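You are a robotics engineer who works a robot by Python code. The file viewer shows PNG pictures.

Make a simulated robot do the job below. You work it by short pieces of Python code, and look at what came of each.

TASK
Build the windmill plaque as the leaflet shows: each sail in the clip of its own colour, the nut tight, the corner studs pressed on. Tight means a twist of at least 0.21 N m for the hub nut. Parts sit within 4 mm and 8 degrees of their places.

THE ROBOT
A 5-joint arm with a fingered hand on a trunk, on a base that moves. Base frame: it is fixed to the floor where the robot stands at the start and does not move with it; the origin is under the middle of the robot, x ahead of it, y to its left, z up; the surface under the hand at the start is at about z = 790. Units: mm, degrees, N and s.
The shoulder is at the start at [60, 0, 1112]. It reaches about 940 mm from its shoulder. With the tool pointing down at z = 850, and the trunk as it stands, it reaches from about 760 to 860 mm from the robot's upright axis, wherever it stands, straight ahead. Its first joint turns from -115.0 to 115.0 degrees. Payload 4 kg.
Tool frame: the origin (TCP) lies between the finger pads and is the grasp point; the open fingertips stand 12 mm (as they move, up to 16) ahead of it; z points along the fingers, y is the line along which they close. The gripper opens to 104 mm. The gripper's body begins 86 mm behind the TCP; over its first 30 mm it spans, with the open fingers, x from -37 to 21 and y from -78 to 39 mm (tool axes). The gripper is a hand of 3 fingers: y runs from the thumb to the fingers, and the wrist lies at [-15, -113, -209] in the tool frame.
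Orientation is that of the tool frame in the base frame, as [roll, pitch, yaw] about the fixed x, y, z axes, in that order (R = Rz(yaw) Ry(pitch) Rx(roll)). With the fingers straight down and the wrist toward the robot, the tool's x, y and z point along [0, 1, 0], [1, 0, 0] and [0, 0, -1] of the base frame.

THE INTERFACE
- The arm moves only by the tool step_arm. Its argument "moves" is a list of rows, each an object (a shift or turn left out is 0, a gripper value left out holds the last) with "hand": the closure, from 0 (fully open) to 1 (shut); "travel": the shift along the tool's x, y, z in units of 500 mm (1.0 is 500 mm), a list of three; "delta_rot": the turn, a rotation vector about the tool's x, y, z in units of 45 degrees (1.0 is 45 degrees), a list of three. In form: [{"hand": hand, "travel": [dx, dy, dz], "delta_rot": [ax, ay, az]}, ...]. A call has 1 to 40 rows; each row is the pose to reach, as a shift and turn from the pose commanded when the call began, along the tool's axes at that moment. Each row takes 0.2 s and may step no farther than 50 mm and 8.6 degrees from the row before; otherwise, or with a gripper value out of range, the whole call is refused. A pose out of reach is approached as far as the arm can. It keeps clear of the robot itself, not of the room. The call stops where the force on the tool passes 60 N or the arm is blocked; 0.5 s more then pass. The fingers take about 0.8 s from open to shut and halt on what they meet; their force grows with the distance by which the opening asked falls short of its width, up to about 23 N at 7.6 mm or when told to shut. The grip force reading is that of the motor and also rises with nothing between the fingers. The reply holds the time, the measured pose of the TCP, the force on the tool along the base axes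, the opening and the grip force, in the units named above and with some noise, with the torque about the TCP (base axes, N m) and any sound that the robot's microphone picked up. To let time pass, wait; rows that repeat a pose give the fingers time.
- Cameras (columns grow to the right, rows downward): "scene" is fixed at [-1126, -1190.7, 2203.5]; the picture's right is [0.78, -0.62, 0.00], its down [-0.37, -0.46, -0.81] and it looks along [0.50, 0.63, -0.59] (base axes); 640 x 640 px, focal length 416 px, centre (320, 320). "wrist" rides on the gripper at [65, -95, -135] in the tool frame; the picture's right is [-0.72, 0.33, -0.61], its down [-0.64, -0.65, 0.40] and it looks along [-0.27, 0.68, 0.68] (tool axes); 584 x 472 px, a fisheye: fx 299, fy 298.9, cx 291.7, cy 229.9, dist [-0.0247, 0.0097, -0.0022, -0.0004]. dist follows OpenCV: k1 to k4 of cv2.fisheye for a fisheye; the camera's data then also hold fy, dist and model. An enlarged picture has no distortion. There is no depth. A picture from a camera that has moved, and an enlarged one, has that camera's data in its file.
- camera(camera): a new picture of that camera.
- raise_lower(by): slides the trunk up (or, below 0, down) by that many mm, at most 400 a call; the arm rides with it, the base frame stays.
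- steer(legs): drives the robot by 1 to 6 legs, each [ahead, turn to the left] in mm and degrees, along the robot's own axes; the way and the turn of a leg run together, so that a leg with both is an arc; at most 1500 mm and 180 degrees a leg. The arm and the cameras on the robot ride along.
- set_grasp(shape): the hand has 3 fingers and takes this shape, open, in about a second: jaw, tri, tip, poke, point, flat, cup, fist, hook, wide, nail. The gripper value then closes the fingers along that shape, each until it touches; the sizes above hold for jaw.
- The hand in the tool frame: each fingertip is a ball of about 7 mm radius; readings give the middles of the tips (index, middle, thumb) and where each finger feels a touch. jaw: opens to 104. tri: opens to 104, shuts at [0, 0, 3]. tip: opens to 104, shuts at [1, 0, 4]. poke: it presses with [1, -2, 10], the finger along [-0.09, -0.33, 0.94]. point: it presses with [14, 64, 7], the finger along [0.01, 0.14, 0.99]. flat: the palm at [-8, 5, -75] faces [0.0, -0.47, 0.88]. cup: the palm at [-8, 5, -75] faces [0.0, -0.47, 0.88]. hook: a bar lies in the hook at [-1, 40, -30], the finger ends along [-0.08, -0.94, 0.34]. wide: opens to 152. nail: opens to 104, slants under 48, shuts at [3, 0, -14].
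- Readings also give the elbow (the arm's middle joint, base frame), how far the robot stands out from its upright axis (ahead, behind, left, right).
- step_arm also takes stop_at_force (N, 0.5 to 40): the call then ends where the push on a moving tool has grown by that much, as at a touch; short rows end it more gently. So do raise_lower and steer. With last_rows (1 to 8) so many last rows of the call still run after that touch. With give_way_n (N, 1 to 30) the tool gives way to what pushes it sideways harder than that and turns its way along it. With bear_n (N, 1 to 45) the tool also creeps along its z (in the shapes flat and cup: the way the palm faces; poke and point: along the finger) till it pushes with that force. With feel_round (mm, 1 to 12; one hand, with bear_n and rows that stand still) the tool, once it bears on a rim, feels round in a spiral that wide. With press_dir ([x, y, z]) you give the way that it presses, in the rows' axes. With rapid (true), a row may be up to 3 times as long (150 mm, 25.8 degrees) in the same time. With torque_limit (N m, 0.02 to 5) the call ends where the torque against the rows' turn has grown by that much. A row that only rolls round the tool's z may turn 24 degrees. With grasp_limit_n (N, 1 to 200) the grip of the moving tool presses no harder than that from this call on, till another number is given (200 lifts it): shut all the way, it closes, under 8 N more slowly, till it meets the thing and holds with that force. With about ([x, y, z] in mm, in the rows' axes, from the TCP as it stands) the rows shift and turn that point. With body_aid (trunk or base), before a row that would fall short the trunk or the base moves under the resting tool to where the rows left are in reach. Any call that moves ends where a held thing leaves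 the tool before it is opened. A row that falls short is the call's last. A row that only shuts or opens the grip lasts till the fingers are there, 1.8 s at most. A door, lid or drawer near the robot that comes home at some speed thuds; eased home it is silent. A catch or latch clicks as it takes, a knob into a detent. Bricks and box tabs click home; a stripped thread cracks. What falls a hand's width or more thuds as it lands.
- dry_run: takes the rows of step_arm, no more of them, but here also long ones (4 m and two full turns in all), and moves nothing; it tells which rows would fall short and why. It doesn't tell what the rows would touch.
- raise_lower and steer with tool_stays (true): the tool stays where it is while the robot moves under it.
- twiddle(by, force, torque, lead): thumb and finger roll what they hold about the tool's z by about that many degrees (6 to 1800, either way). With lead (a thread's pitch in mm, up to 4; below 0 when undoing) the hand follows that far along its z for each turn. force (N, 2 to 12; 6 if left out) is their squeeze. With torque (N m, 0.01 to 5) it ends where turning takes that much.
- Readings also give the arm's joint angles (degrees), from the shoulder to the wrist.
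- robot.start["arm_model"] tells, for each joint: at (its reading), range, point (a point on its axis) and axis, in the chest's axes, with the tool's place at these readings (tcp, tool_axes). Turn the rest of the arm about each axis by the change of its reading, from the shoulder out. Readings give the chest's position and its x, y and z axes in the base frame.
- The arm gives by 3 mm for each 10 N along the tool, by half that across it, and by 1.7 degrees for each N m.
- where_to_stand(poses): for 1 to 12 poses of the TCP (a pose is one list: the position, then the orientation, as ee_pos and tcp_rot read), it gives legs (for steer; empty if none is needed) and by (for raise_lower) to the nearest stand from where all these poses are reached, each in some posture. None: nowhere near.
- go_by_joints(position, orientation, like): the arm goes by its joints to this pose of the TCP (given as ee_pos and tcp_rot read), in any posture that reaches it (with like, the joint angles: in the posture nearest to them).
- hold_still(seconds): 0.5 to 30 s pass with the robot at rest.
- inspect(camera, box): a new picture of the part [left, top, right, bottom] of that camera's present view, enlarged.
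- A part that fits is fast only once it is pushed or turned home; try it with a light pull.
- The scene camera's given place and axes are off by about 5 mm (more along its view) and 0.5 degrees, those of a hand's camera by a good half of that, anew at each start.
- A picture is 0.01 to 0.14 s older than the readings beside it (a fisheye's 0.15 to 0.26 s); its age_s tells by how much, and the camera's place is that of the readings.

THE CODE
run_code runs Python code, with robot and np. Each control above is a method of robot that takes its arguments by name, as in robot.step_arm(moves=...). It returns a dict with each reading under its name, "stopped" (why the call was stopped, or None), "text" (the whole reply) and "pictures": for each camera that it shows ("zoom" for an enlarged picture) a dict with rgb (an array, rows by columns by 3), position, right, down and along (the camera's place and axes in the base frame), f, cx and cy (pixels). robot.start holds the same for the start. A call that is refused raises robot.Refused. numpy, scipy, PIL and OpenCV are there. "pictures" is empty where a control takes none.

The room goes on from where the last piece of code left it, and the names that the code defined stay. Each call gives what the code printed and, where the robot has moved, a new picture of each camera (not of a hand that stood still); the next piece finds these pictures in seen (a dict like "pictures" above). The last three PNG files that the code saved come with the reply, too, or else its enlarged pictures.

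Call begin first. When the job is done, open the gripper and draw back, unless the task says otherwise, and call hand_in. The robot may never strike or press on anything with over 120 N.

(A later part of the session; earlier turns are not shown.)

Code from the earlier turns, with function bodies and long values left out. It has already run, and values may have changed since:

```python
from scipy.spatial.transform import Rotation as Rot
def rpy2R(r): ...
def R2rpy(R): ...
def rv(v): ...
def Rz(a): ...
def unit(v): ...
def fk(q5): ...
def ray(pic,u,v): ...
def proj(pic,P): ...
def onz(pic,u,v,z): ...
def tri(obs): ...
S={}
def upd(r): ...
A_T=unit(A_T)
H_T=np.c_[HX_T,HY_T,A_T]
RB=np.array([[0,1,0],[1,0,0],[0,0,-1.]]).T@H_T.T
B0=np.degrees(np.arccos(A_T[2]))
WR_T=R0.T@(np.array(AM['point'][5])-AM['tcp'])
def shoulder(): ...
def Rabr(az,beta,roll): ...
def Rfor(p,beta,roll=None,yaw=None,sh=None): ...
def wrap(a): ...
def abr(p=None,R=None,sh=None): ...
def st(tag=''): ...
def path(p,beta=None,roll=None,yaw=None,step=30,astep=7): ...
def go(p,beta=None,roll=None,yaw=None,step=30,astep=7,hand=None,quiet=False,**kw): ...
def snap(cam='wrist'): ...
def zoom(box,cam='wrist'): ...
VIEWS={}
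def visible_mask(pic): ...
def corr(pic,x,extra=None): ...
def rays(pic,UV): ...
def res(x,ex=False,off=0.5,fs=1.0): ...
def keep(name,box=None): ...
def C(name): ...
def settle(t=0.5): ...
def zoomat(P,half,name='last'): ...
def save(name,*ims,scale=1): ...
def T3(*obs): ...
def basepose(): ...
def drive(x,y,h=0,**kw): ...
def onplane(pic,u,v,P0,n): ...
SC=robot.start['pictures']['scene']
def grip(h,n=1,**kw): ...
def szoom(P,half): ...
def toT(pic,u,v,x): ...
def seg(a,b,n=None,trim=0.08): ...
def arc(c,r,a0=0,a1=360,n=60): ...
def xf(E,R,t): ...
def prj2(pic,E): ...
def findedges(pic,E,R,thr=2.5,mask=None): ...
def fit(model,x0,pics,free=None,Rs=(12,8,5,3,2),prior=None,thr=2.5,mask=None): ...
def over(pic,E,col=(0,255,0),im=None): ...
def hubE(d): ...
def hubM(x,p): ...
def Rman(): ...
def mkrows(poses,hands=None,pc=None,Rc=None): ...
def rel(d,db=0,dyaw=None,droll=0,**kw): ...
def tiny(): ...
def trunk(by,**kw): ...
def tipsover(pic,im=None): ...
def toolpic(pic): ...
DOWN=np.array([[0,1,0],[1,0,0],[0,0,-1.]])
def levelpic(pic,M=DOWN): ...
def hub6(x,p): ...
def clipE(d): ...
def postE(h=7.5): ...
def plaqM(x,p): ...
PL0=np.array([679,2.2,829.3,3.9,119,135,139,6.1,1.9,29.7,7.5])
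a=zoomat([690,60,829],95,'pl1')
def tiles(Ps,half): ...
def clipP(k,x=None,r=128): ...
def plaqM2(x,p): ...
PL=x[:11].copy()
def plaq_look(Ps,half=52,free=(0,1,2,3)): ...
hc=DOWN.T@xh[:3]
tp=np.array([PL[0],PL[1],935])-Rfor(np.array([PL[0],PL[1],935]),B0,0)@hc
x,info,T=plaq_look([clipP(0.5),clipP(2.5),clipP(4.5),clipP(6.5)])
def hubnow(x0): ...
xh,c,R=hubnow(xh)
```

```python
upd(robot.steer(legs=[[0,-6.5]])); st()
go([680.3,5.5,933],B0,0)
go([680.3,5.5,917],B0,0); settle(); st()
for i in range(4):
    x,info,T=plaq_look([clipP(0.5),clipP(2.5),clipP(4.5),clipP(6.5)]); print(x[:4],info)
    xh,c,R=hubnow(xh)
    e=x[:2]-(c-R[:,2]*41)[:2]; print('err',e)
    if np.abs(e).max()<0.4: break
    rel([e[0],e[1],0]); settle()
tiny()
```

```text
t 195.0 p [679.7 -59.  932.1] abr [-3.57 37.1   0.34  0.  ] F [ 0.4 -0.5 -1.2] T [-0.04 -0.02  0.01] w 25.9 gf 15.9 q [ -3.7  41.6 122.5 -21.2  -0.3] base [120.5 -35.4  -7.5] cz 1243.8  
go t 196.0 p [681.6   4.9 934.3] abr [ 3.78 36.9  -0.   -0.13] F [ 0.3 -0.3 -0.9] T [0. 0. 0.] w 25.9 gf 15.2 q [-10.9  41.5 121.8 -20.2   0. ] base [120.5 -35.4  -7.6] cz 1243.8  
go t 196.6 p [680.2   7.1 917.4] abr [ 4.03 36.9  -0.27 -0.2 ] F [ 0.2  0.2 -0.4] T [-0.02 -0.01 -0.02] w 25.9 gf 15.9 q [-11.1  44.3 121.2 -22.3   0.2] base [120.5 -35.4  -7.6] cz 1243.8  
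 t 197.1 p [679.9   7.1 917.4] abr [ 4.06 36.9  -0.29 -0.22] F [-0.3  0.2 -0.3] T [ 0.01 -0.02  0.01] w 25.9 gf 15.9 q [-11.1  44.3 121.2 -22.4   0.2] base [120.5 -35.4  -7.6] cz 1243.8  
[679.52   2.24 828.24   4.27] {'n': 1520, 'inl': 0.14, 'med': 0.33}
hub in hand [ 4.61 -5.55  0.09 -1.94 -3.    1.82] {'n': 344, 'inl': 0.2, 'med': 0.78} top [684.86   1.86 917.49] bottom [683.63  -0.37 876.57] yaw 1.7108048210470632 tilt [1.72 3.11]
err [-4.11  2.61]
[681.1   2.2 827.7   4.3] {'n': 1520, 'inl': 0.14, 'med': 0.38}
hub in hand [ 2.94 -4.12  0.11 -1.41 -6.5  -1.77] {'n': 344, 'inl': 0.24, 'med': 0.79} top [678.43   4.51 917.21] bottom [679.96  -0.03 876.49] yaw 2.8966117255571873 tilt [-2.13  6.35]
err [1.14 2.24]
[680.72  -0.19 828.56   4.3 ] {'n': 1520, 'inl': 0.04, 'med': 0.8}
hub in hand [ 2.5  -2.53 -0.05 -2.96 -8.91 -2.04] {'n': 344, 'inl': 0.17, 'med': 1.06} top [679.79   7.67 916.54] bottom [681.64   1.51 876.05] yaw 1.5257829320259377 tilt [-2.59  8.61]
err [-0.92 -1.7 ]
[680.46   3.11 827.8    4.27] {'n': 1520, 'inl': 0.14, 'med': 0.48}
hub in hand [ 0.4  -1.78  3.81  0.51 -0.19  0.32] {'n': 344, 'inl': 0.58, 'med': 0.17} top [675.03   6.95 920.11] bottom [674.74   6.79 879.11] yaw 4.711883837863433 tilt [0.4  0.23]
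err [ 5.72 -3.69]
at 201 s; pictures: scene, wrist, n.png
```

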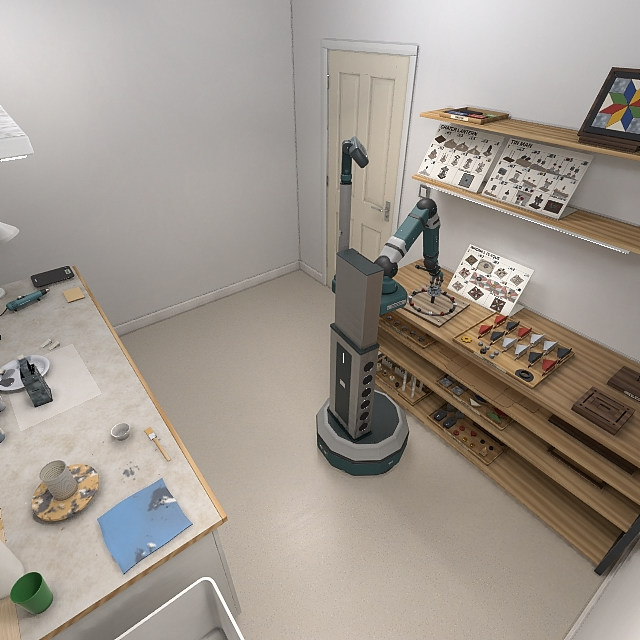

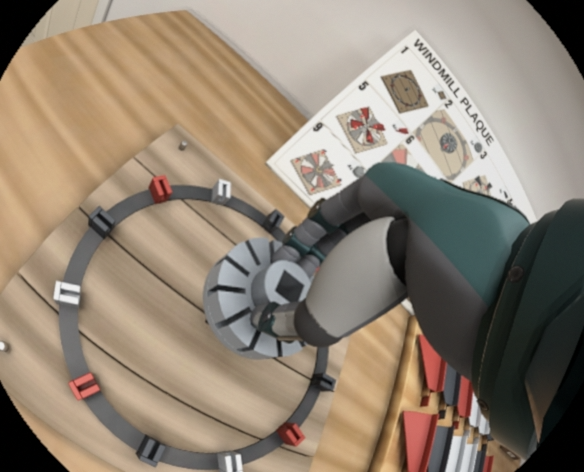

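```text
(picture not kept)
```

```python
Ms=[];Ps=[]
for n,v in VIEWS.items():
    Rc=np.c_[v['right'],v['down'],v['along']]; Ms.append(v['tR'].T@Rc); Ps.append(v['tR'].T@(v['position']-v['tp']))
Ms=np.array(Ms);Ps=np.array(Ps)
MOUNT=Rot.from_matrix(np.median(Ms,0)).as_matrix(); MP=np.median(Ps,0); print(MOUNT,MP,Ps.std(0))
def keep(name,box=None,like=None):
    pic=dict(snap() if box is None else zoom(box))
    if like is not None:
        for k in('position','right','down','along'): pic[k]=like[k]
    Rc=Rot.from_matrix(np.c_[pic['right'],pic['down'],pic['along']]).as_matrix()
    pic['tR']=Rc@MOUNT.T; pic['tp']=pic['position']-pic['tR']@MP
    VIEWS[name]=pic; return C(name)
def tiles(Ps,half,tool=()):
    full=keep('full'); out=[]; raw=VIEWS['full']
    S['p']=raw['tp'].copy(); S['R']=raw['tR'].copy()
    Ps=list(Ps)+[S['p']+S['R']@np.array(t,float) for t in tool]
    hs=half if hasattr(half,'__len__') else [half]*len(Ps)
    for i,(P,hf) in enumerate(zip(Ps,hs)):
        c=np.clip(proj(full,P)[0],[hf,hf],[584-hf,472-hf])
        out.append(keep('tile%d'%i,[c[0]-hf,c[1]-hf,c[0]+hf,c[1]+hf],like=raw))
    return out
def zoomat(P,half,name='last'):
    t=tiles([P],half)[0]; VIEWS[name]=VIEWS['tile0']; return t
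def hubalign():
    T=tiles([clipP(0.5),clipP(2.5),clipP(4.5),clipP(6.5)],[52]*4+[80],tool=[[0,0,5]])
    x,i1=fit(plaqM2,np.r_[PL,0,0],T[:4],free=[0,1,2,3],Rs=(16,10,5,3,2))
    xh,i2=fit(hub6,[0.3,-3.1,3.1,0.4,-0.3,0.2],[levelpic(T[4])],Rs=(10,6,4,2))
    R=S['R']@DOWN.T@rv([xh[4],xh[5],0])@Rz(xh[3]); c=S['p']+S['R']@DOWN.T@xh[:3]; b=c-R[:,2]*41
    print('plaque',x[:4],i1,'hub',xh,i2,'\n err',x[:2]-b[:2],'dyaw',x[3]-np.degrees(np.arctan2(R[1,0],R[0,0])),'tilt',np.degrees(R[:2,2]),'height',b[2]-(x[2]-16.3))
    return x[:2]-b[:2],(i1['med']<0.6 and i2['med']<0.3)
for i in range(5):
    e,ok=hubalign()
    if not ok or np.abs(e).max()<0.4: break
    rel([e[0],e[1],0]); settle()
tiny()
```

```text
[[-0.72 -0.64 -0.27]
 [ 0.33 -0.65  0.68]
 [-0.61  0.4   0.68]] [  65.27  -94.31 -134.34] [0.99 0.82 0.92]
plaque [681.5    3.83 828.46   4.34] {'n': 1520, 'inl': 0.14, 'med': 0.47} hub [-0.76 -1.91  3.89  0.56 -0.33  0.32] {'n': 344, 'inl': 0.57, 'med': 0.18} 
 err [0.12 0.35] dyaw 0.07790274992395485 tilt [0.4 0.2] height 66.97682867558467
at 201 s; pictures: n.png
```

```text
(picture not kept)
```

```python
MP=np.array([65,-95,-135.])
trunk(-17,stop_at_force=4); settle(); st()
e,ok=hubalign()
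if ok and np.abs(e).max()<0.7:
    trunk(-20,stop_at_force=4); settle(); st()
    e,ok=hubalign()
tiny()
```

```text
t 203.3 p [681.1   6.9 899.2] abr [ 3.86 36.9  -0.19 -0.02] F [ 0.6 -0.5 -1.4] T [0.   0.02 0.  ] w 26.3 gf 16.1 q [-11.1  44.7 120.8 -22.4   0.1] base [120.5 -35.4  -7.6] cz 1228.0  
plaque [680.2    3.65 827.43   4.29] {'n': 1520, 'inl': 0.14, 'med': 0.36} hub [-1.48 -2.06  4.51 -0.42 -0.11  0.31] {'n': 344, 'inl': 0.57, 'med': 0.14} 
 err [-0.26 -0.81] dyaw 1.0644533687645832 tilt [0.48 0.09] height 50.73831834288205
at 203 s; pictures: scene, wrist, n.png
```

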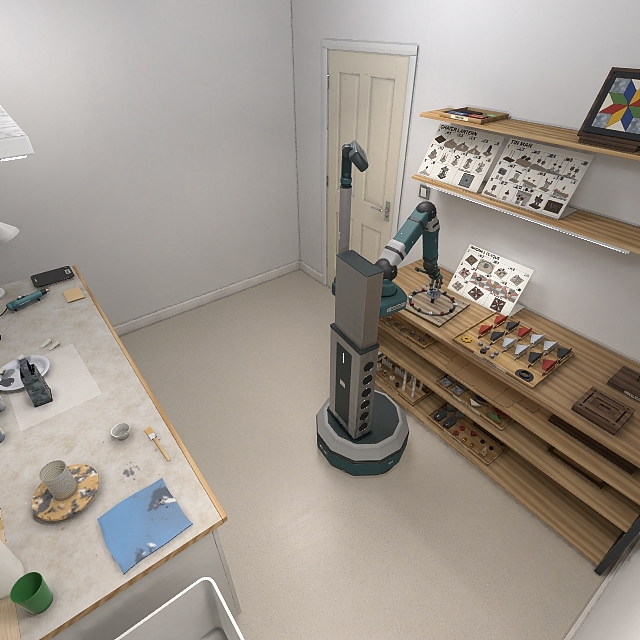

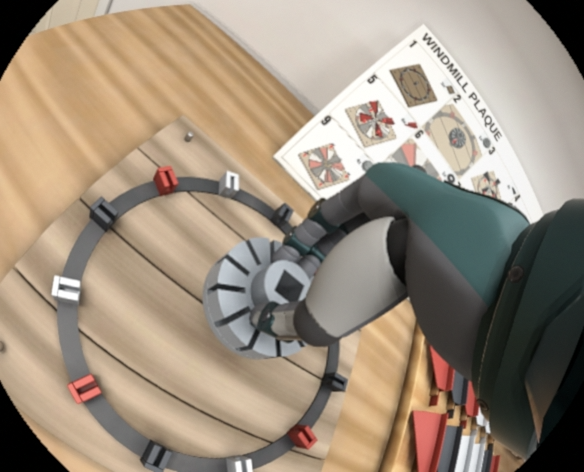

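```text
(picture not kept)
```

```python
for i in range(5):
    rel([e[0],e[1],0]); settle()
    e,ok=hubalign()
    if not ok or np.abs(e).max()<0.45: break
if ok and np.abs(e).max()<0.6:
    trunk(-20,stop_at_force=4); settle(); st()
    e,ok=hubalign()
tiny()
```

```text
plaque [680.21   2.8  826.64   4.32] {'n': 1520, 'inl': 0.13, 'med': 0.3} hub [-1.45 -1.85  4.54 -1.71 -0.04  0.25] {'n': 344, 'inl': 0.57, 'med': 0.16} 
 err [-0.53  0.32] dyaw 2.4281464303724603 tilt [0.47 0.08] height 50.354758355762556
plaque [680.65   2.35 828.01   4.31] {'n': 1520, 'inl': 0.13, 'med': 0.39} hub [-1.32 -2.26  4.53 -0.49 -0.06  0.35] {'n': 344, 'inl': 0.58, 'med': 0.14} 
 err [ 0.26 -0.  ] dyaw 1.1290821622539244 tilt [0.43 0.  ] height 49.99405077739982
 t 207.7 p [680.6   6.  879. ] abr [ 3.85 36.9  -0.12 -0.09] F [-0.4  0.1 -0.9] T [0.   0.01 0.05] w 26.3 gf 15.9 q [-11.   44.7 121.  -22.5   0.1] base [120.5 -35.4  -7.6] cz 1208.2  
plaque [680.86   3.2  827.8    4.43] {'n': 1520, 'inl': 0.12, 'med': 0.46} hub [-1.19 -2.6   4.59  0.67  0.03  0.39] {'n': 344, 'inl': 0.56, 'med': 0.17} 
 err [0.38 0.2 ] dyaw 0.02040287832459864 tilt [ 0.61 -0.02] height 30.60848487983833
at 208 s; pictures: scene, wrist, n.png
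```

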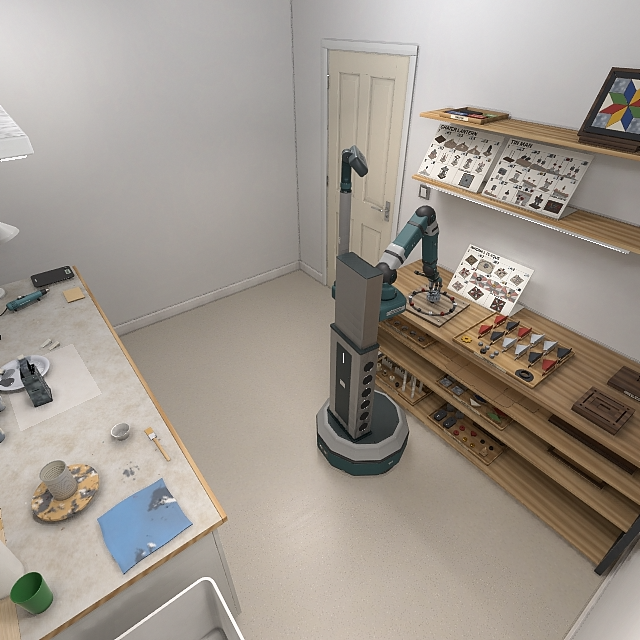

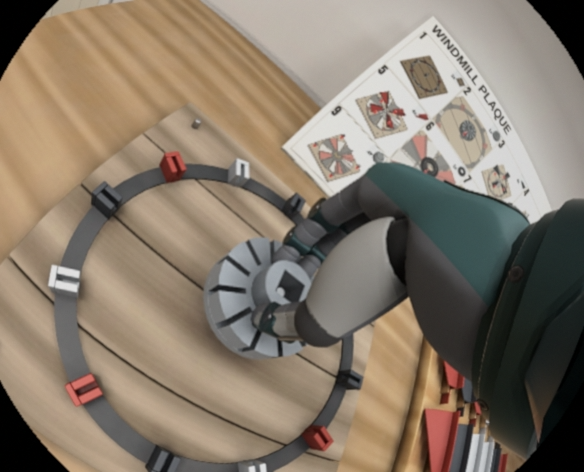

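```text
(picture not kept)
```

```python
trunk(-26,stop_at_force=5); st()
trunk(-8,stop_at_force=5); settle(); st()
e,ok=hubalign()
print(S['r']['text'])
tiny()
```

```text
t 209.8 p [679.8   4.8 852.4] abr [ 3.59 36.8   0.09  0.07] F [ 0.4  0.3 -0.6] T [0.03 0.01 0.01] w 26.4 gf 16.6 q [-11.   44.8 121.  -22.6   0.1] base [120.5 -35.4  -7.6] cz 1182.4  
 t 211.4 p [680.3   5.5 846. ] abr [ 3.79 36.9  -0.07 -0.05] F [0.3 1.4 1.4] T [-0.01 -0.04 -0.05] w 26.3 gf 15.9 q [-11.   44.2 121.2 -22.4   0.1] base [120.5 -35.4  -7.6] cz 1171.9  
plaque [681.2    3.35 827.17   4.34] {'n': 1520, 'inl': 0.1, 'med': 0.35} hub [-1.24 -2.6   4.69  0.68 -0.04 -0.07] {'n': 344, 'inl': 0.55, 'med': 0.21} 
 err [0.13 0.25] dyaw -0.007271776059070589 tilt [0.02 0.04] height -2.1272493201743146
time_s: 211.4
ee_pos: [680.3, 5.5, 846.0]
tcp_rot: [-179.9, 0.0, 93.7]
contact_force: [0.3, 1.4, 1.4]
mean force: [-0.06, 0.75, 0.9]
ft_torque: [-0.01, -0.04, -0.05]
width: 26.3
gripper_force: 15.9
shape: jaw
fingertips: [[5.3, 17.8, 4.7], [-10.9, 20.0, 2.1], [-0.6, -23.2, 3.6]]
touch: [[3.0, 15.1, 3.7], [-9.4, 17.1, 3.6], [-0.1, -18.3, 2.8]]
joint angles: [-11.0, 44.2, 0.0, 121.2, 0.0, -22.4, 0.1]
elbow: [445.7, -22.8, 1388.5]
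trunk travel left (down, up): [-686.0, 304.0]
robot x, y, heading: [120.5, -35.4, -7.6]
stands out: [611.0, 286.0, 326.0, 326.0]
chest position: [120.5, -35.0, 1171.9]
chest axes: [[0.992, -0.1263, 0.0001], [0.1263, 0.992, -0.0002], [0.0, 0.0002, 1.0]]
at 211 s; pictures: scene, wrist, n.png
```

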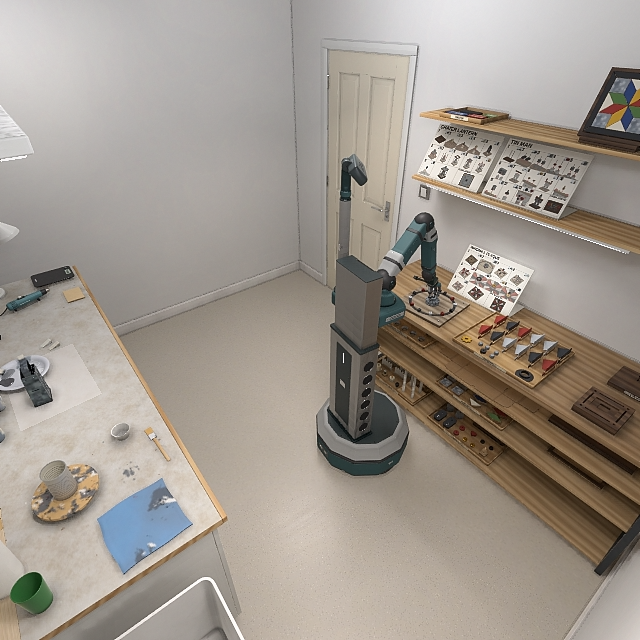

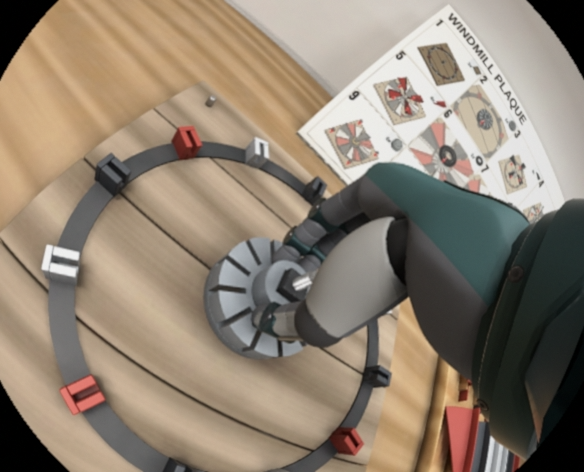

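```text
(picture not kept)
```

```python
trunk(-3,stop_at_force=8); settle(); st(); print([l for l in S['r']['text'].split('\n') if 'sound' in l or 'hear' in l])
e,ok=hubalign()
trunk(2)
grip(0.4,3); trunk(70)
go([640,-70,945],0,0); settle()
T=tiles([clipP(0.5),clipP(2.5),clipP(4.5),clipP(6.5),[680,2,845]],[52]*4+[60])
x,i1=fit(plaqM2,np.r_[PL,0,0],T[:4],free=[0,1,2,3],Rs=(16,10,5,3,2)); print(x[:4],i1)
y,i2=fit(hub6,[x[0],x[1],x[2]+23,x[3],0,0],[T[4]],Rs=(16,10,6,4,2),free=[0,1,2,3]); print(y,i2)
save('a.png',over(T[4],hub6(y,0)))
```

```text
t 212.6 p [680.5   5.6 845.7] abr [ 3.73 37.   -0.23  0.08] F [-1.6 -0.1  8.9] T [-0.01  0.09  0.  ] w 26.7 gf 16.0 q [-11.   44.4 121.1 -22.5   0.1] base [120.4 -35.4  -7.6] cz 1171.9  
[]
plaque [681.15   3.28 827.26   4.34] {'n': 1520, 'inl': 0.1, 'med': 0.37} hub [-1.41 -2.68  5.07  0.7  -0.08  0.1 ] {'n': 344, 'inl': 0.54, 'med': 0.21} 
 err [0.18 0.22] dyaw 0.003191693485495861 tilt [0.08 0.04] height -2.1144589773916778
go t 218.6 p [638.7 -70.  947. ] abr [-5.24  0.3   0.04 -0.  ] F [-0.7  0.6  0.3] T [ 0.   -0.03  0.  ] w 62.8 gf 0.1 q [ -1.9  44.7 101.5  33.5  -0.2] base [120.5 -35.4  -7.6] cz 1241.8  
[680.22   2.   828.4    4.27] {'n': 1520, 'inl': 0.11, 'med': 0.39}
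[680.62   1.54 851.64   4.26   0.     0.  ] {'n': 344, 'inl': 0.9, 'med': 0.16}
at 219 s; pictures: scene, wrist, a.png
```

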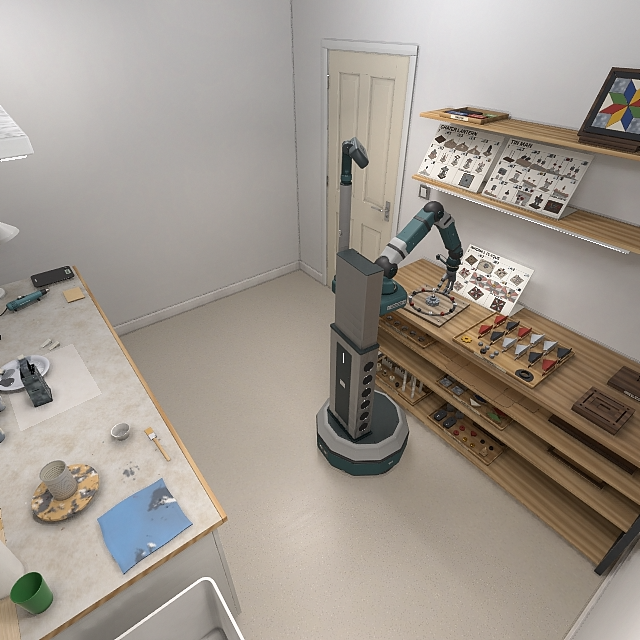

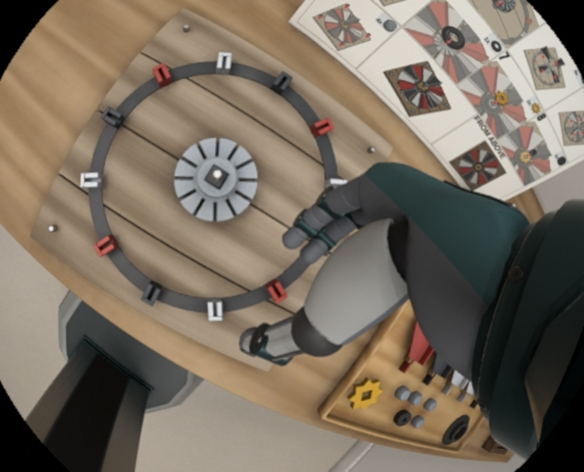

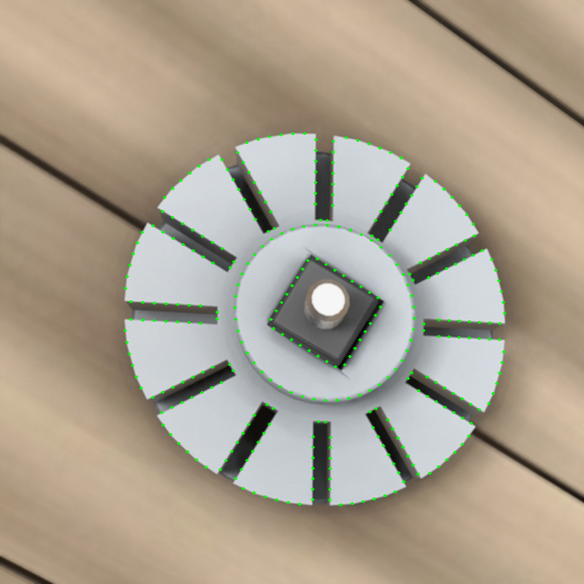

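```python
HUBZ=851.6-828.4
SD=np.array([37,14,25,125,26,18,20.5,113.5,56.5,6,1.5])  # ribtop, tabtop, step, length, join h, inner l,h, corner s,l,h, half thick
def sailE(d=None,parts='rtb'):
    ht,hb,s0,L,hj,li,hi,sc,lc,hc,t=SD if d is None else d; E=[]
    if 'r' in parts: E+=[seg([s0,t,ht],[L,t,ht],40,0.02),seg([s0,-t,ht],[L,-t,ht],40,0.02),seg([L,-t,ht],[L,t,ht],3,0.25),seg([s0,-t,ht],[s0,t,ht],3,0.25)]
    if 't' in parts: E+=[seg([0,t,hb],[16,t,hb],8),seg([0,-t,hb],[16,-t,hb],8),seg([0,-t,hb],[0,t,hb],3,0.25)]
    if 'b' in parts: E+=[seg([s0,t+3,hj-1],[s0,li,hi],8),seg([s0,li,hi],[sc,lc,hc],40,0.02)]
    if 'o' in parts:
        m=np.array([(sc+L)/2+SB,(lc+t)/2,(hc+hj)/2]); E+=[seg([sc,lc,hc],m,12),seg(m,[L,t,hj],12)]
    return np.vstack(E)
SB=2.6
def sailfitM(x,p): return xf(sailE(x[4:15]),Rz(x[3]),x[:3])
for nm,x0 in (('red',[608.2,-722.2,797,-0.6]),('black',[609.6,-650.4,797,-0.6])):
    pics=[C('s0'),C('s2'),C('s3')]
    x,info=fit(sailfitM,np.r_[x0,SD],pics,free=[0,1,3,4,5,6,7,9,10,11,12,13,14],Rs=(6,4,3,2)); print(x,info)
    if nm=='red': xr=x
save('a.png',over(pics[0],np.vstack([sailfitM(xr,0),xf(sailE(xr[4:],'o'),Rz(xr[3]),xr[:3])])),over(pics[1],sailfitM(xr,0)))
print('corner',onz(SC,360,283,793),onz(C('p0'),3,125,793))
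L1=np.hypot(101.9,325.8);L2=np.hypot(288.9,209)
def ik_planar(r,z,beta):
    D=np.hypot(r,z)
    if D>L1+L2-0.5: return None
    e=180-np.degrees(np.arccos((L1**2+L2**2-D**2)/(2*L1*L2))); a=np.degrees(np.arctan2(r,z))-np.degrees(np.arccos((L1**2+D**2-L2**2)/(2*L1*D)))
    q2=a-6.27; q4=e+12.3; return q2,q4,180-beta-q2-q4
print(ik_planar(450.8-60,116.9,37))
def RG(lam,phi):   # tool orientation in the sail frame
    return rv([0,-phi,0])@rv([-lam,0,0])@Rz(-90)@RB
def graspT(lam,phi,s=108,hth=30.2,lth=7.8):
    R=RG(lam,phi); return np.array([s,lth,hth])-R@np.array([0,-8.5,3.2]),R
def standfor(p,R,rmax=675):
    a=R@A_T; w=p+R@WR_T; az=np.degrees(np.arctan2(a[1],a[0])); beta=np.degrees(np.arccos(-a[2]))
    if abs(az)>90: az=wrap(az+180); beta=-beta
    u=np.array([np.cos(np.radians(az)),np.sin(np.radians(az))])
    rneed=(w[0]-201-0.028*w[1])/(u[0]-0.028*u[1])
    return az,beta,rneed,w
print(RG(12,0)@A_T,RG(12,10)@A_T)
for lam in (9,12):
  print('lam',lam)
  for phi in (-20,-16,-12,-8,8,12,16,20,24):
    g,Rg=graspT(lam,phi); out=[]
    for x0 in (610,745):
        az,b,rn,w=standfor(np.array([x0,-500,797])+Rz(-0.7)@g,Rz(-0.7)@Rg); out.append('%d/%d:%d'%(az,b,rn))
    o2=[]
    for k in range(12):
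        th=4.3+30*k; az,b,rn,w=standfor(np.array([680,2,822])+Rz(th)@(g+[21,0,0]),Rz(th)@Rg); o2.append('%5d'%rn if 0<rn<700 else '    -')
    print(phi,out,''.join(o2))
```

```text
[  607.81  -721.02   797.      -1.04    37.67    16.17    24.68   125.07    26.    1527.07  -548.84 -4498.05 -2270.58  1913.27     1.34] {'n': 459, 'inl': 0.56, 'med': 0.36}
[  608.53  -649.34   797.      -1.07    37.85    11.28    25.66   125.69    26.   -1103.5    382.62 43579.9  85772.39 -2802.19     1.3 ] {'n': 459, 'inl': 0.56, 'med': 0.25}
corner [543.81 490.05 793.  ] [496.57 434.35 793.  ]
(np.float64(11.087669712839304), np.float64(120.8094023791566), np.float64(11.102927908004105))
[ 0.   -0.21 -0.98] [ 0.17 -0.21 -0.96]
lam 9
-20 ['24/-21:663', '24/-21:813']     -    -    -    -  416  299  330  656    -    -  680  657
-16 ['29/-18:676', '29/-18:834']     -    -    -    -  408  315  369    -    -    -  641  646
-12 ['36/-14:719', '36/-14:891']     -    -    -  673  399  338  433    -    -    -  600  645
-8 ['47/-12:846', '47/-12:1054']     -    -    -  567  393  378  574    -    -  606  568  674
8 ['-49/12:718', '-49/12:919']     -  557  535  691    -    -  542  424  467    -    -    -
12 ['-37/14:579', '-37/14:747']   636  531  574    -    -    -  485  426  515    -    -    -
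16 ['-30/18:515', '-30/18:669']   577  521  615    -    -    -  470  441  567    -    -    -
20 ['-25/21:476', '-25/21:624']   541  515  652    -    -  681  470  460  617    -    -    -
24 ['-21/25:448', '-21/25:592']   515  510  682    -    -  656  477  479  662    -    -    -
lam 12
-20 ['31/-23:710', '31/-23:870']     -    -    -    -  381  297  360    -    -    -  652  669
-16 ['36/-19:743', '36/-19:915']     -    -    -  649  378  318  415    -    -    -  620  666
-12 ['44/-16:821', '44/-16:1017']     -    -    -  573  376  348  510    -    -  649  591  680
-8 ['56/-14:1026', '56/-14:1278']     -    -    -  507  382  403    -    -    -  570  576    -
8 ['-57/14:860', '-57/14:1101']     -  574  506  589    -    -  633  450  463  644    -    -
12 ['-46/16:656', '-46/16:846']     -  531  525    -    -    -  540  440  494    -    -    -
16 ['-38/19:562', '-38/19:730']   618  511  552    -    -    -  506  446  534    -    -    -
20 ['-32/23:507', '-32/23:665']   568  499  579    -    -    -  496  460  575    -    -    -
24 ['-28/26:470', '-28/26:621']   533  491  604    -    -    -  496  476  615    -    -    -
at 219 s; pictures: a.png
```

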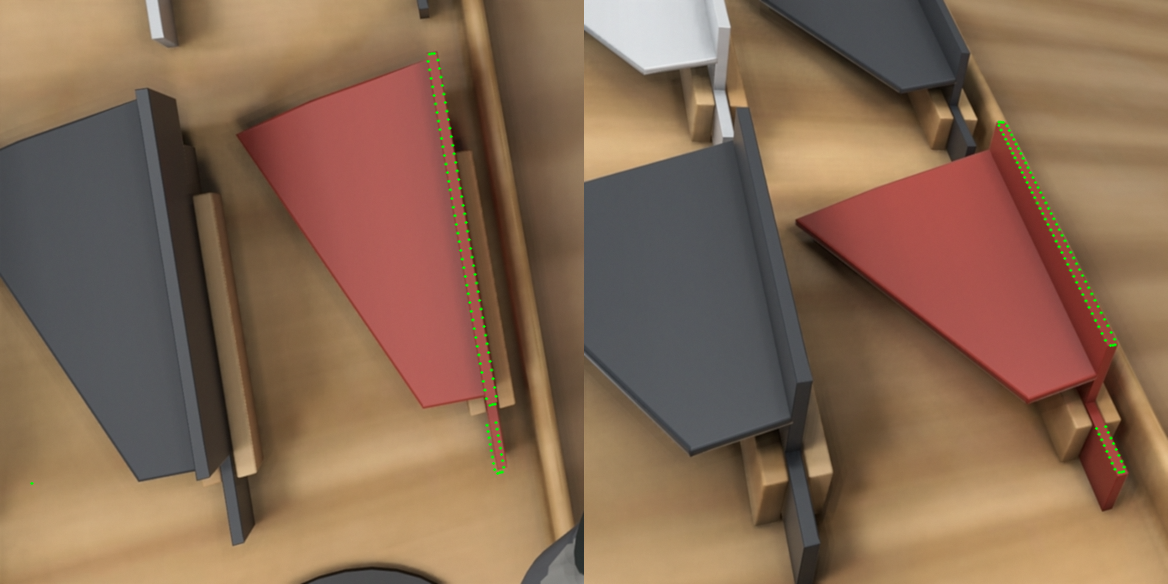

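```python
go([600,-150,1080],0,0); go([450,-480,1100],0,0); p=np.array([120,-560,1150.]); go(p,0,0)
print(S['r']['stands out'])
d=unit(SC['position']-p)
go(p,0,yaw=np.degrees(np.arctan2(d[1],d[0]))+90); print(S['r']['stands out'])
ims=[];wz=[]
for h in (0.84,0.93):
    r=grip(h,4); print(h,r['width'],r['fingertips'])
    ims.append(szoom(p+[0,0,20],22)); wz.append(toolpic(zoomat(S['p']+S['R']@[0,12,-12],50)))
save('a.png',*ims); save('b.png',*wz)
```

```text
go t 220.8 p [ 599.9 -149.8 1081. ] abr [-16.28  -0.    -0.22  -0.  ] F [ 0.6  0.5 -0.5] T [0.   0.02 0.  ] w 62.8 gf 0.1 q [  9.2  26.  106.7  47.3  -0.1] base [120.5 -35.4  -7.6] cz 1241.8  
go t 223.8 p [ 452.1 -481.9 1100. ] abr [-59.81  -0.1    0.31  -0.  ] F [0.7 0.1 0.2] T [-0.02  0.   -0.02] w 62.8 gf 0.0 q [52.6 36.5 85.7 58.  -0.2] base [120.5 -35.4  -7.6] cz 1241.8  
go t 226.7 p [ 118.3 -557.1 1150.5] abr [-98.46   0.1    0.06  -0.  ] F [ 0.5  0.2 -0.1] T [-0.03  0.04 -0.03] w 62.8 gf 0.0 q [91.3 33.  82.4 64.4 -0.1] base [120.5 -35.4  -7.6] cz 1241.8  
[286.0, 286.0, 326.0, 604.0]
go t 228.2 p [ 118.5 -560.1 1151.1] abr [-96.     0.14  33.    -0.03] F [ 0.   0.2 -0.5] T [-0.01  0.03 -0.01] w 62.8 gf 0.1 q [ 88.7  34.   80.8  65.  -33. ] base [120.5 -35.4  -7.6] cz 1241.8  
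[286.0, 286.0, 326.0, 605.0]
0.84 16.8 [[6.3, 16.1, 4.3], [-11.2, 14.8, 4.1], [-0.2, -16.2, 3.2]]
0.93 7.0 [[6.6, 9.7, 3.5], [-11.1, 10.1, 3.9], [-0.1, -11.4, 2.3]]
at 231 s; pictures: scene, wrist, a.png, b.png
```

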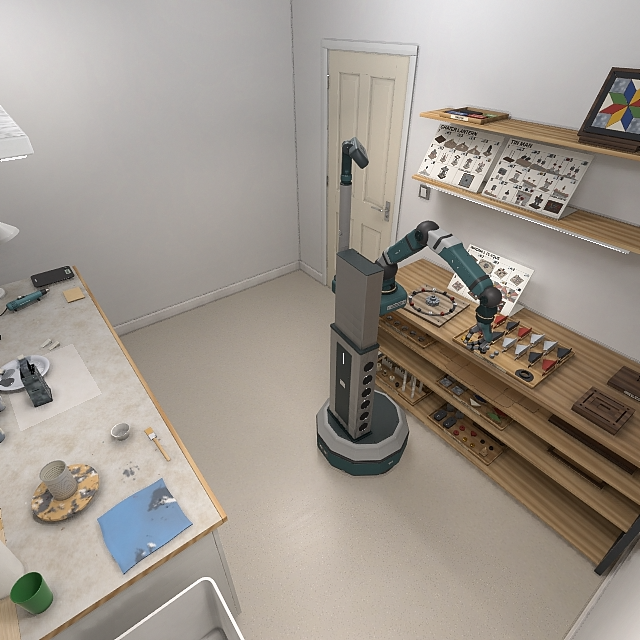

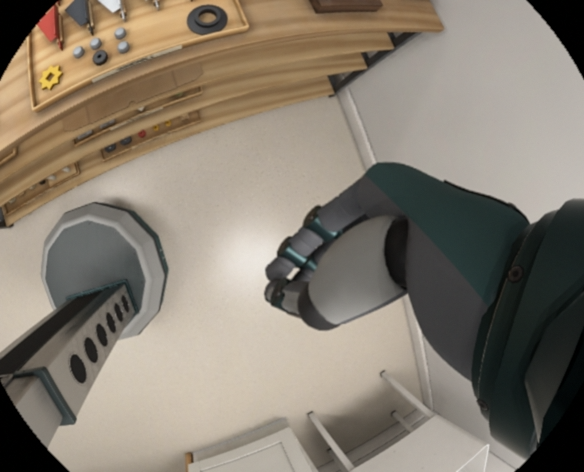

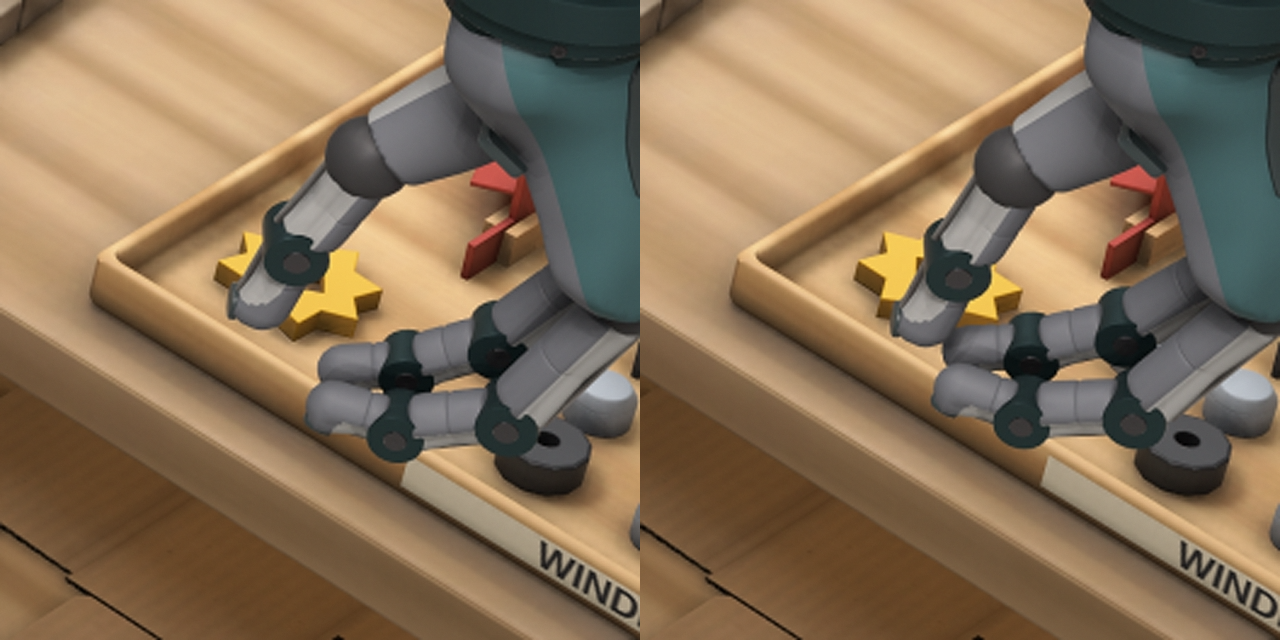

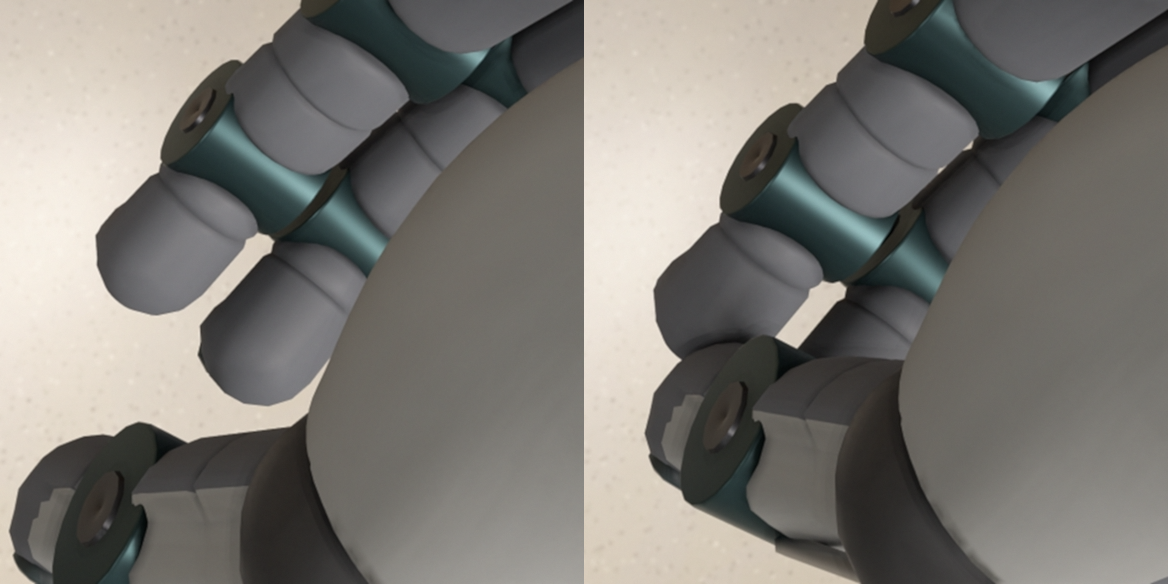

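```python
for w,pts in ((wz[0],[('dip',200,108,14.5),('thip',98,508,9),('tip',152,258,6)]),(wz[1],[('dip',760-584,153,14.5),('pip',903-584,3,15),('thip',724-584,415,9),('tip',710-584,303,6)])):
    for n,u,v,x in pts:
        t=onplane(w,u,v,[x,0,0],[1,0,0]); print(n,t,H_T.T@t)
for z,pts,tip in ((ims[0],[(333,406,-11),(394,441,-19.5),(505,432,-20.5)],[-11.2,14.8,4.1]),(ims[1],[(958-640,390,-11),(1020-640,427,-19.5),(1132-640,426,-20.5)],[-11.1,10.1,3.9])):
    ref=toT(z,*pts[0])-tip
    print([ (toT(z,*p)-ref, H_T.T@(toT(z,*p)-ref)) for p in pts])
def sailE(d=None,parts='rtb'):
    ht,hb,s0,L,hj,li,hi,sc,lc,hc,t=SD if d is None else d; E=[]
    if 'r' in parts: E+=[seg([s0,t,ht],[L,t,ht],40,0.02),seg([s0,-t,ht],[L,-t,ht],40,0.02),seg([L,-t,ht],[L,t,ht],3,0.25),seg([s0,-t,ht],[s0,t,ht],3,0.25)]
    if 't' in parts: E+=[seg([0,t,hb],[16,t,hb],8),seg([0,-t,hb],[16,-t,hb],8),seg([0,-t,hb],[0,t,hb],3,0.25)]
    if 'b' in parts: E+=[seg([s0,t+3,hj-1],[s0,li,hi],8),seg([s0,li,hi],[sc,lc,hc],40,0.02)]
    if 'o' in parts:
        m=np.array([(sc+L)/2+SB,(lc+t)/2,(hc+hj)/2]); E+=[seg([sc,lc,hc],m,12),seg(m,[L,t,hj],12)]
    return np.vstack(E)
def sailfitM(x,p): return xf(sailE(x[4:15],'rtbo'),Rz(x[3]),x[:3]+(x[15+3*p['i']:18+3*p['i']]))
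pics=[C('s0'),C('s2'),C('s3')]
for i,p_ in enumerate(pics): p_['i']=i
for nm,x0 in (('black',[609.6,-650.4,797,-1.0]),('red',[608.2,-722.0,797,-1.0])):
    x,info=fit(sailfitM,np.r_[x0,SD,np.zeros(9)],pics,free=[0,1,3,4,5,6,7,9,10,11,12,13,14]+list(range(15,24)),Rs=(8,6,4,3,2),prior=[5]*4+[0.7]*11+[0.5]*9); print(x,info)
save('a.png',*[over(p_,sailfitM(x,p_)) for p_ in pics])
```

```text
dip [14.5  26.59 -7.22] [14.5  25.59 10.24]
thip [  9.   -25.79 -14.67] [  9.   -11.77 -27.24]
tip [ 6.   17.08  7.01] [ 6.    9.42 15.87]
dip [14.5  19.43 -6.83] [14.5  19.63  6.24]
pip [ 15.    31.75 -26.11] [15.   41.07 -1.75]
thip [  9.   -15.38 -14.65] [  9.    -3.47 -20.96]
tip [ 6.   10.58  8.12] [ 6.    3.56 12.86]
[(array([-11.2,  14.8,   4.1]), array([-11.2 ,   9.35,  12.18])), (array([-19.7 ,  28.37,  -6.31]), array([-19.7 ,  26.46,  12.03])), (array([-20.7 ,  41.32, -32.24]), array([-20.7 ,  52.4 ,  -0.88]))]
[(array([-11.1,  10.1,   3.9]), array([-11.1 ,   5.72,   9.19])), (array([-19.6 ,  24.35,  -6.28]), array([-19.6 ,  23.23,   9.64])), (array([-20.6 ,  39.47, -30.7 ]), array([-20.6 ,  50.  ,  -0.76]))]
[ 608.66 -649.37  797.     -1.06   37.94   11.33   25.21  125.34   26.     17.85   21.15  112.13   55.52    7.45    1.3     0.36   -0.05    0.06   -0.01
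    0.02   -0.12   -0.26    0.03   -0.02] {'n': 531, 'inl': 0.78, 'med': 0.18}
[ 607.12 -721.04  797.     -1.05   37.54   15.97   25.29  125.59   26.     18.1    20.41  113.48   56.15    6.7     1.34    0.38   -0.27   -4.     -0.02
    0.06    0.08   -0.45    0.11   -0.05] {'n': 531, 'inl': 0.87, 'med': 0.22}
at 231 s; pictures: a.png
```

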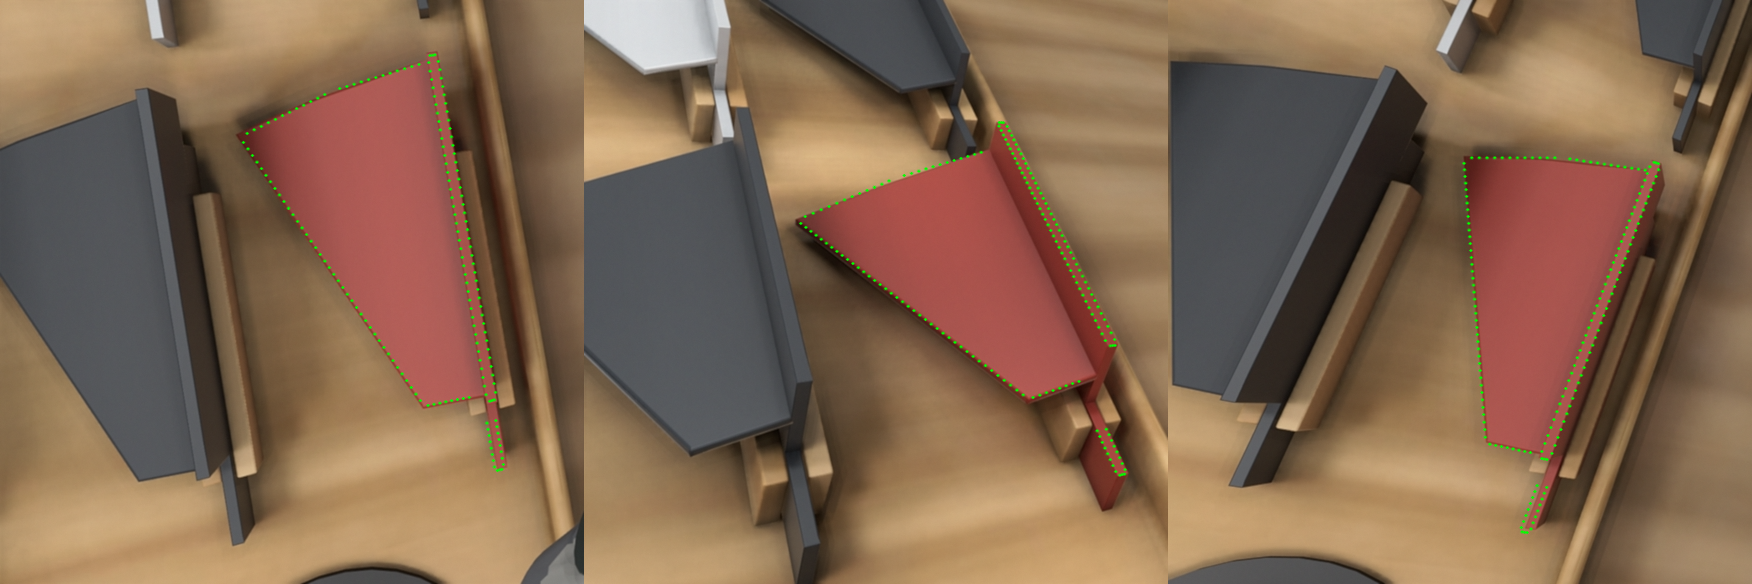

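```python
def sailR(x): return Rz(x[3])@rv([0,x[5],0])@rv([x[4],0,0])
PIV=np.array([100,0,30.])
def sailfitM(x,p): return xf(sailE(x[6:17],'rtbo'),sailR(x),x[:3]+(x[17+3*p['i']:20+3*p['i']]))
SD=np.array([37.5,14,25,125.3,26.5,17,21.8,113.5,55.5,10,1.4])
out=[]
for nm,x0 in (('black',[609.6,-651.6,797,-1.05,-3.5,0]),('red',[608.2,-723.0,797,-1.05,-3.5,0])):
    x,info=fit(sailfitM,np.r_[x0,SD,np.zeros(9)],pics,free=[0,1,3,4,6,7,8,9,11,12,13,14,15,16]+list(range(17,26)),Rs=(8,6,4,3,2),prior=[5]*6+[0.7]*11+[0.3]*9); print(x,info); out.append(x)
save('a.png',*[over(p_,np.vstack([sailfitM(x,p_) for x in out])) for p_ in pics])
```

```text
[ 609.16 -651.06  797.     -1.07   -2.54    0.     37.97   14.93   24.53  124.95   26.5    18.58   21.99  110.4    56.32   10.2     1.32    0.61   -0.02
    0.08    0.04   -0.     -0.1    -0.13    0.03   -0.02] {'n': 531, 'inl': 0.88, 'med': 0.18}
[ 607.67 -722.54  797.     -1.08   -2.45    0.     37.86   14.88   24.6   124.87   26.5    18.74   21.44  112.65   57.39    9.45    1.35    0.54   -0.31
   -3.73    0.02    0.1    -0.03   -0.3     0.     -0.03] {'n': 531, 'inl': 0.91, 'med': 0.23}
at 231 s; pictures: a.png
```

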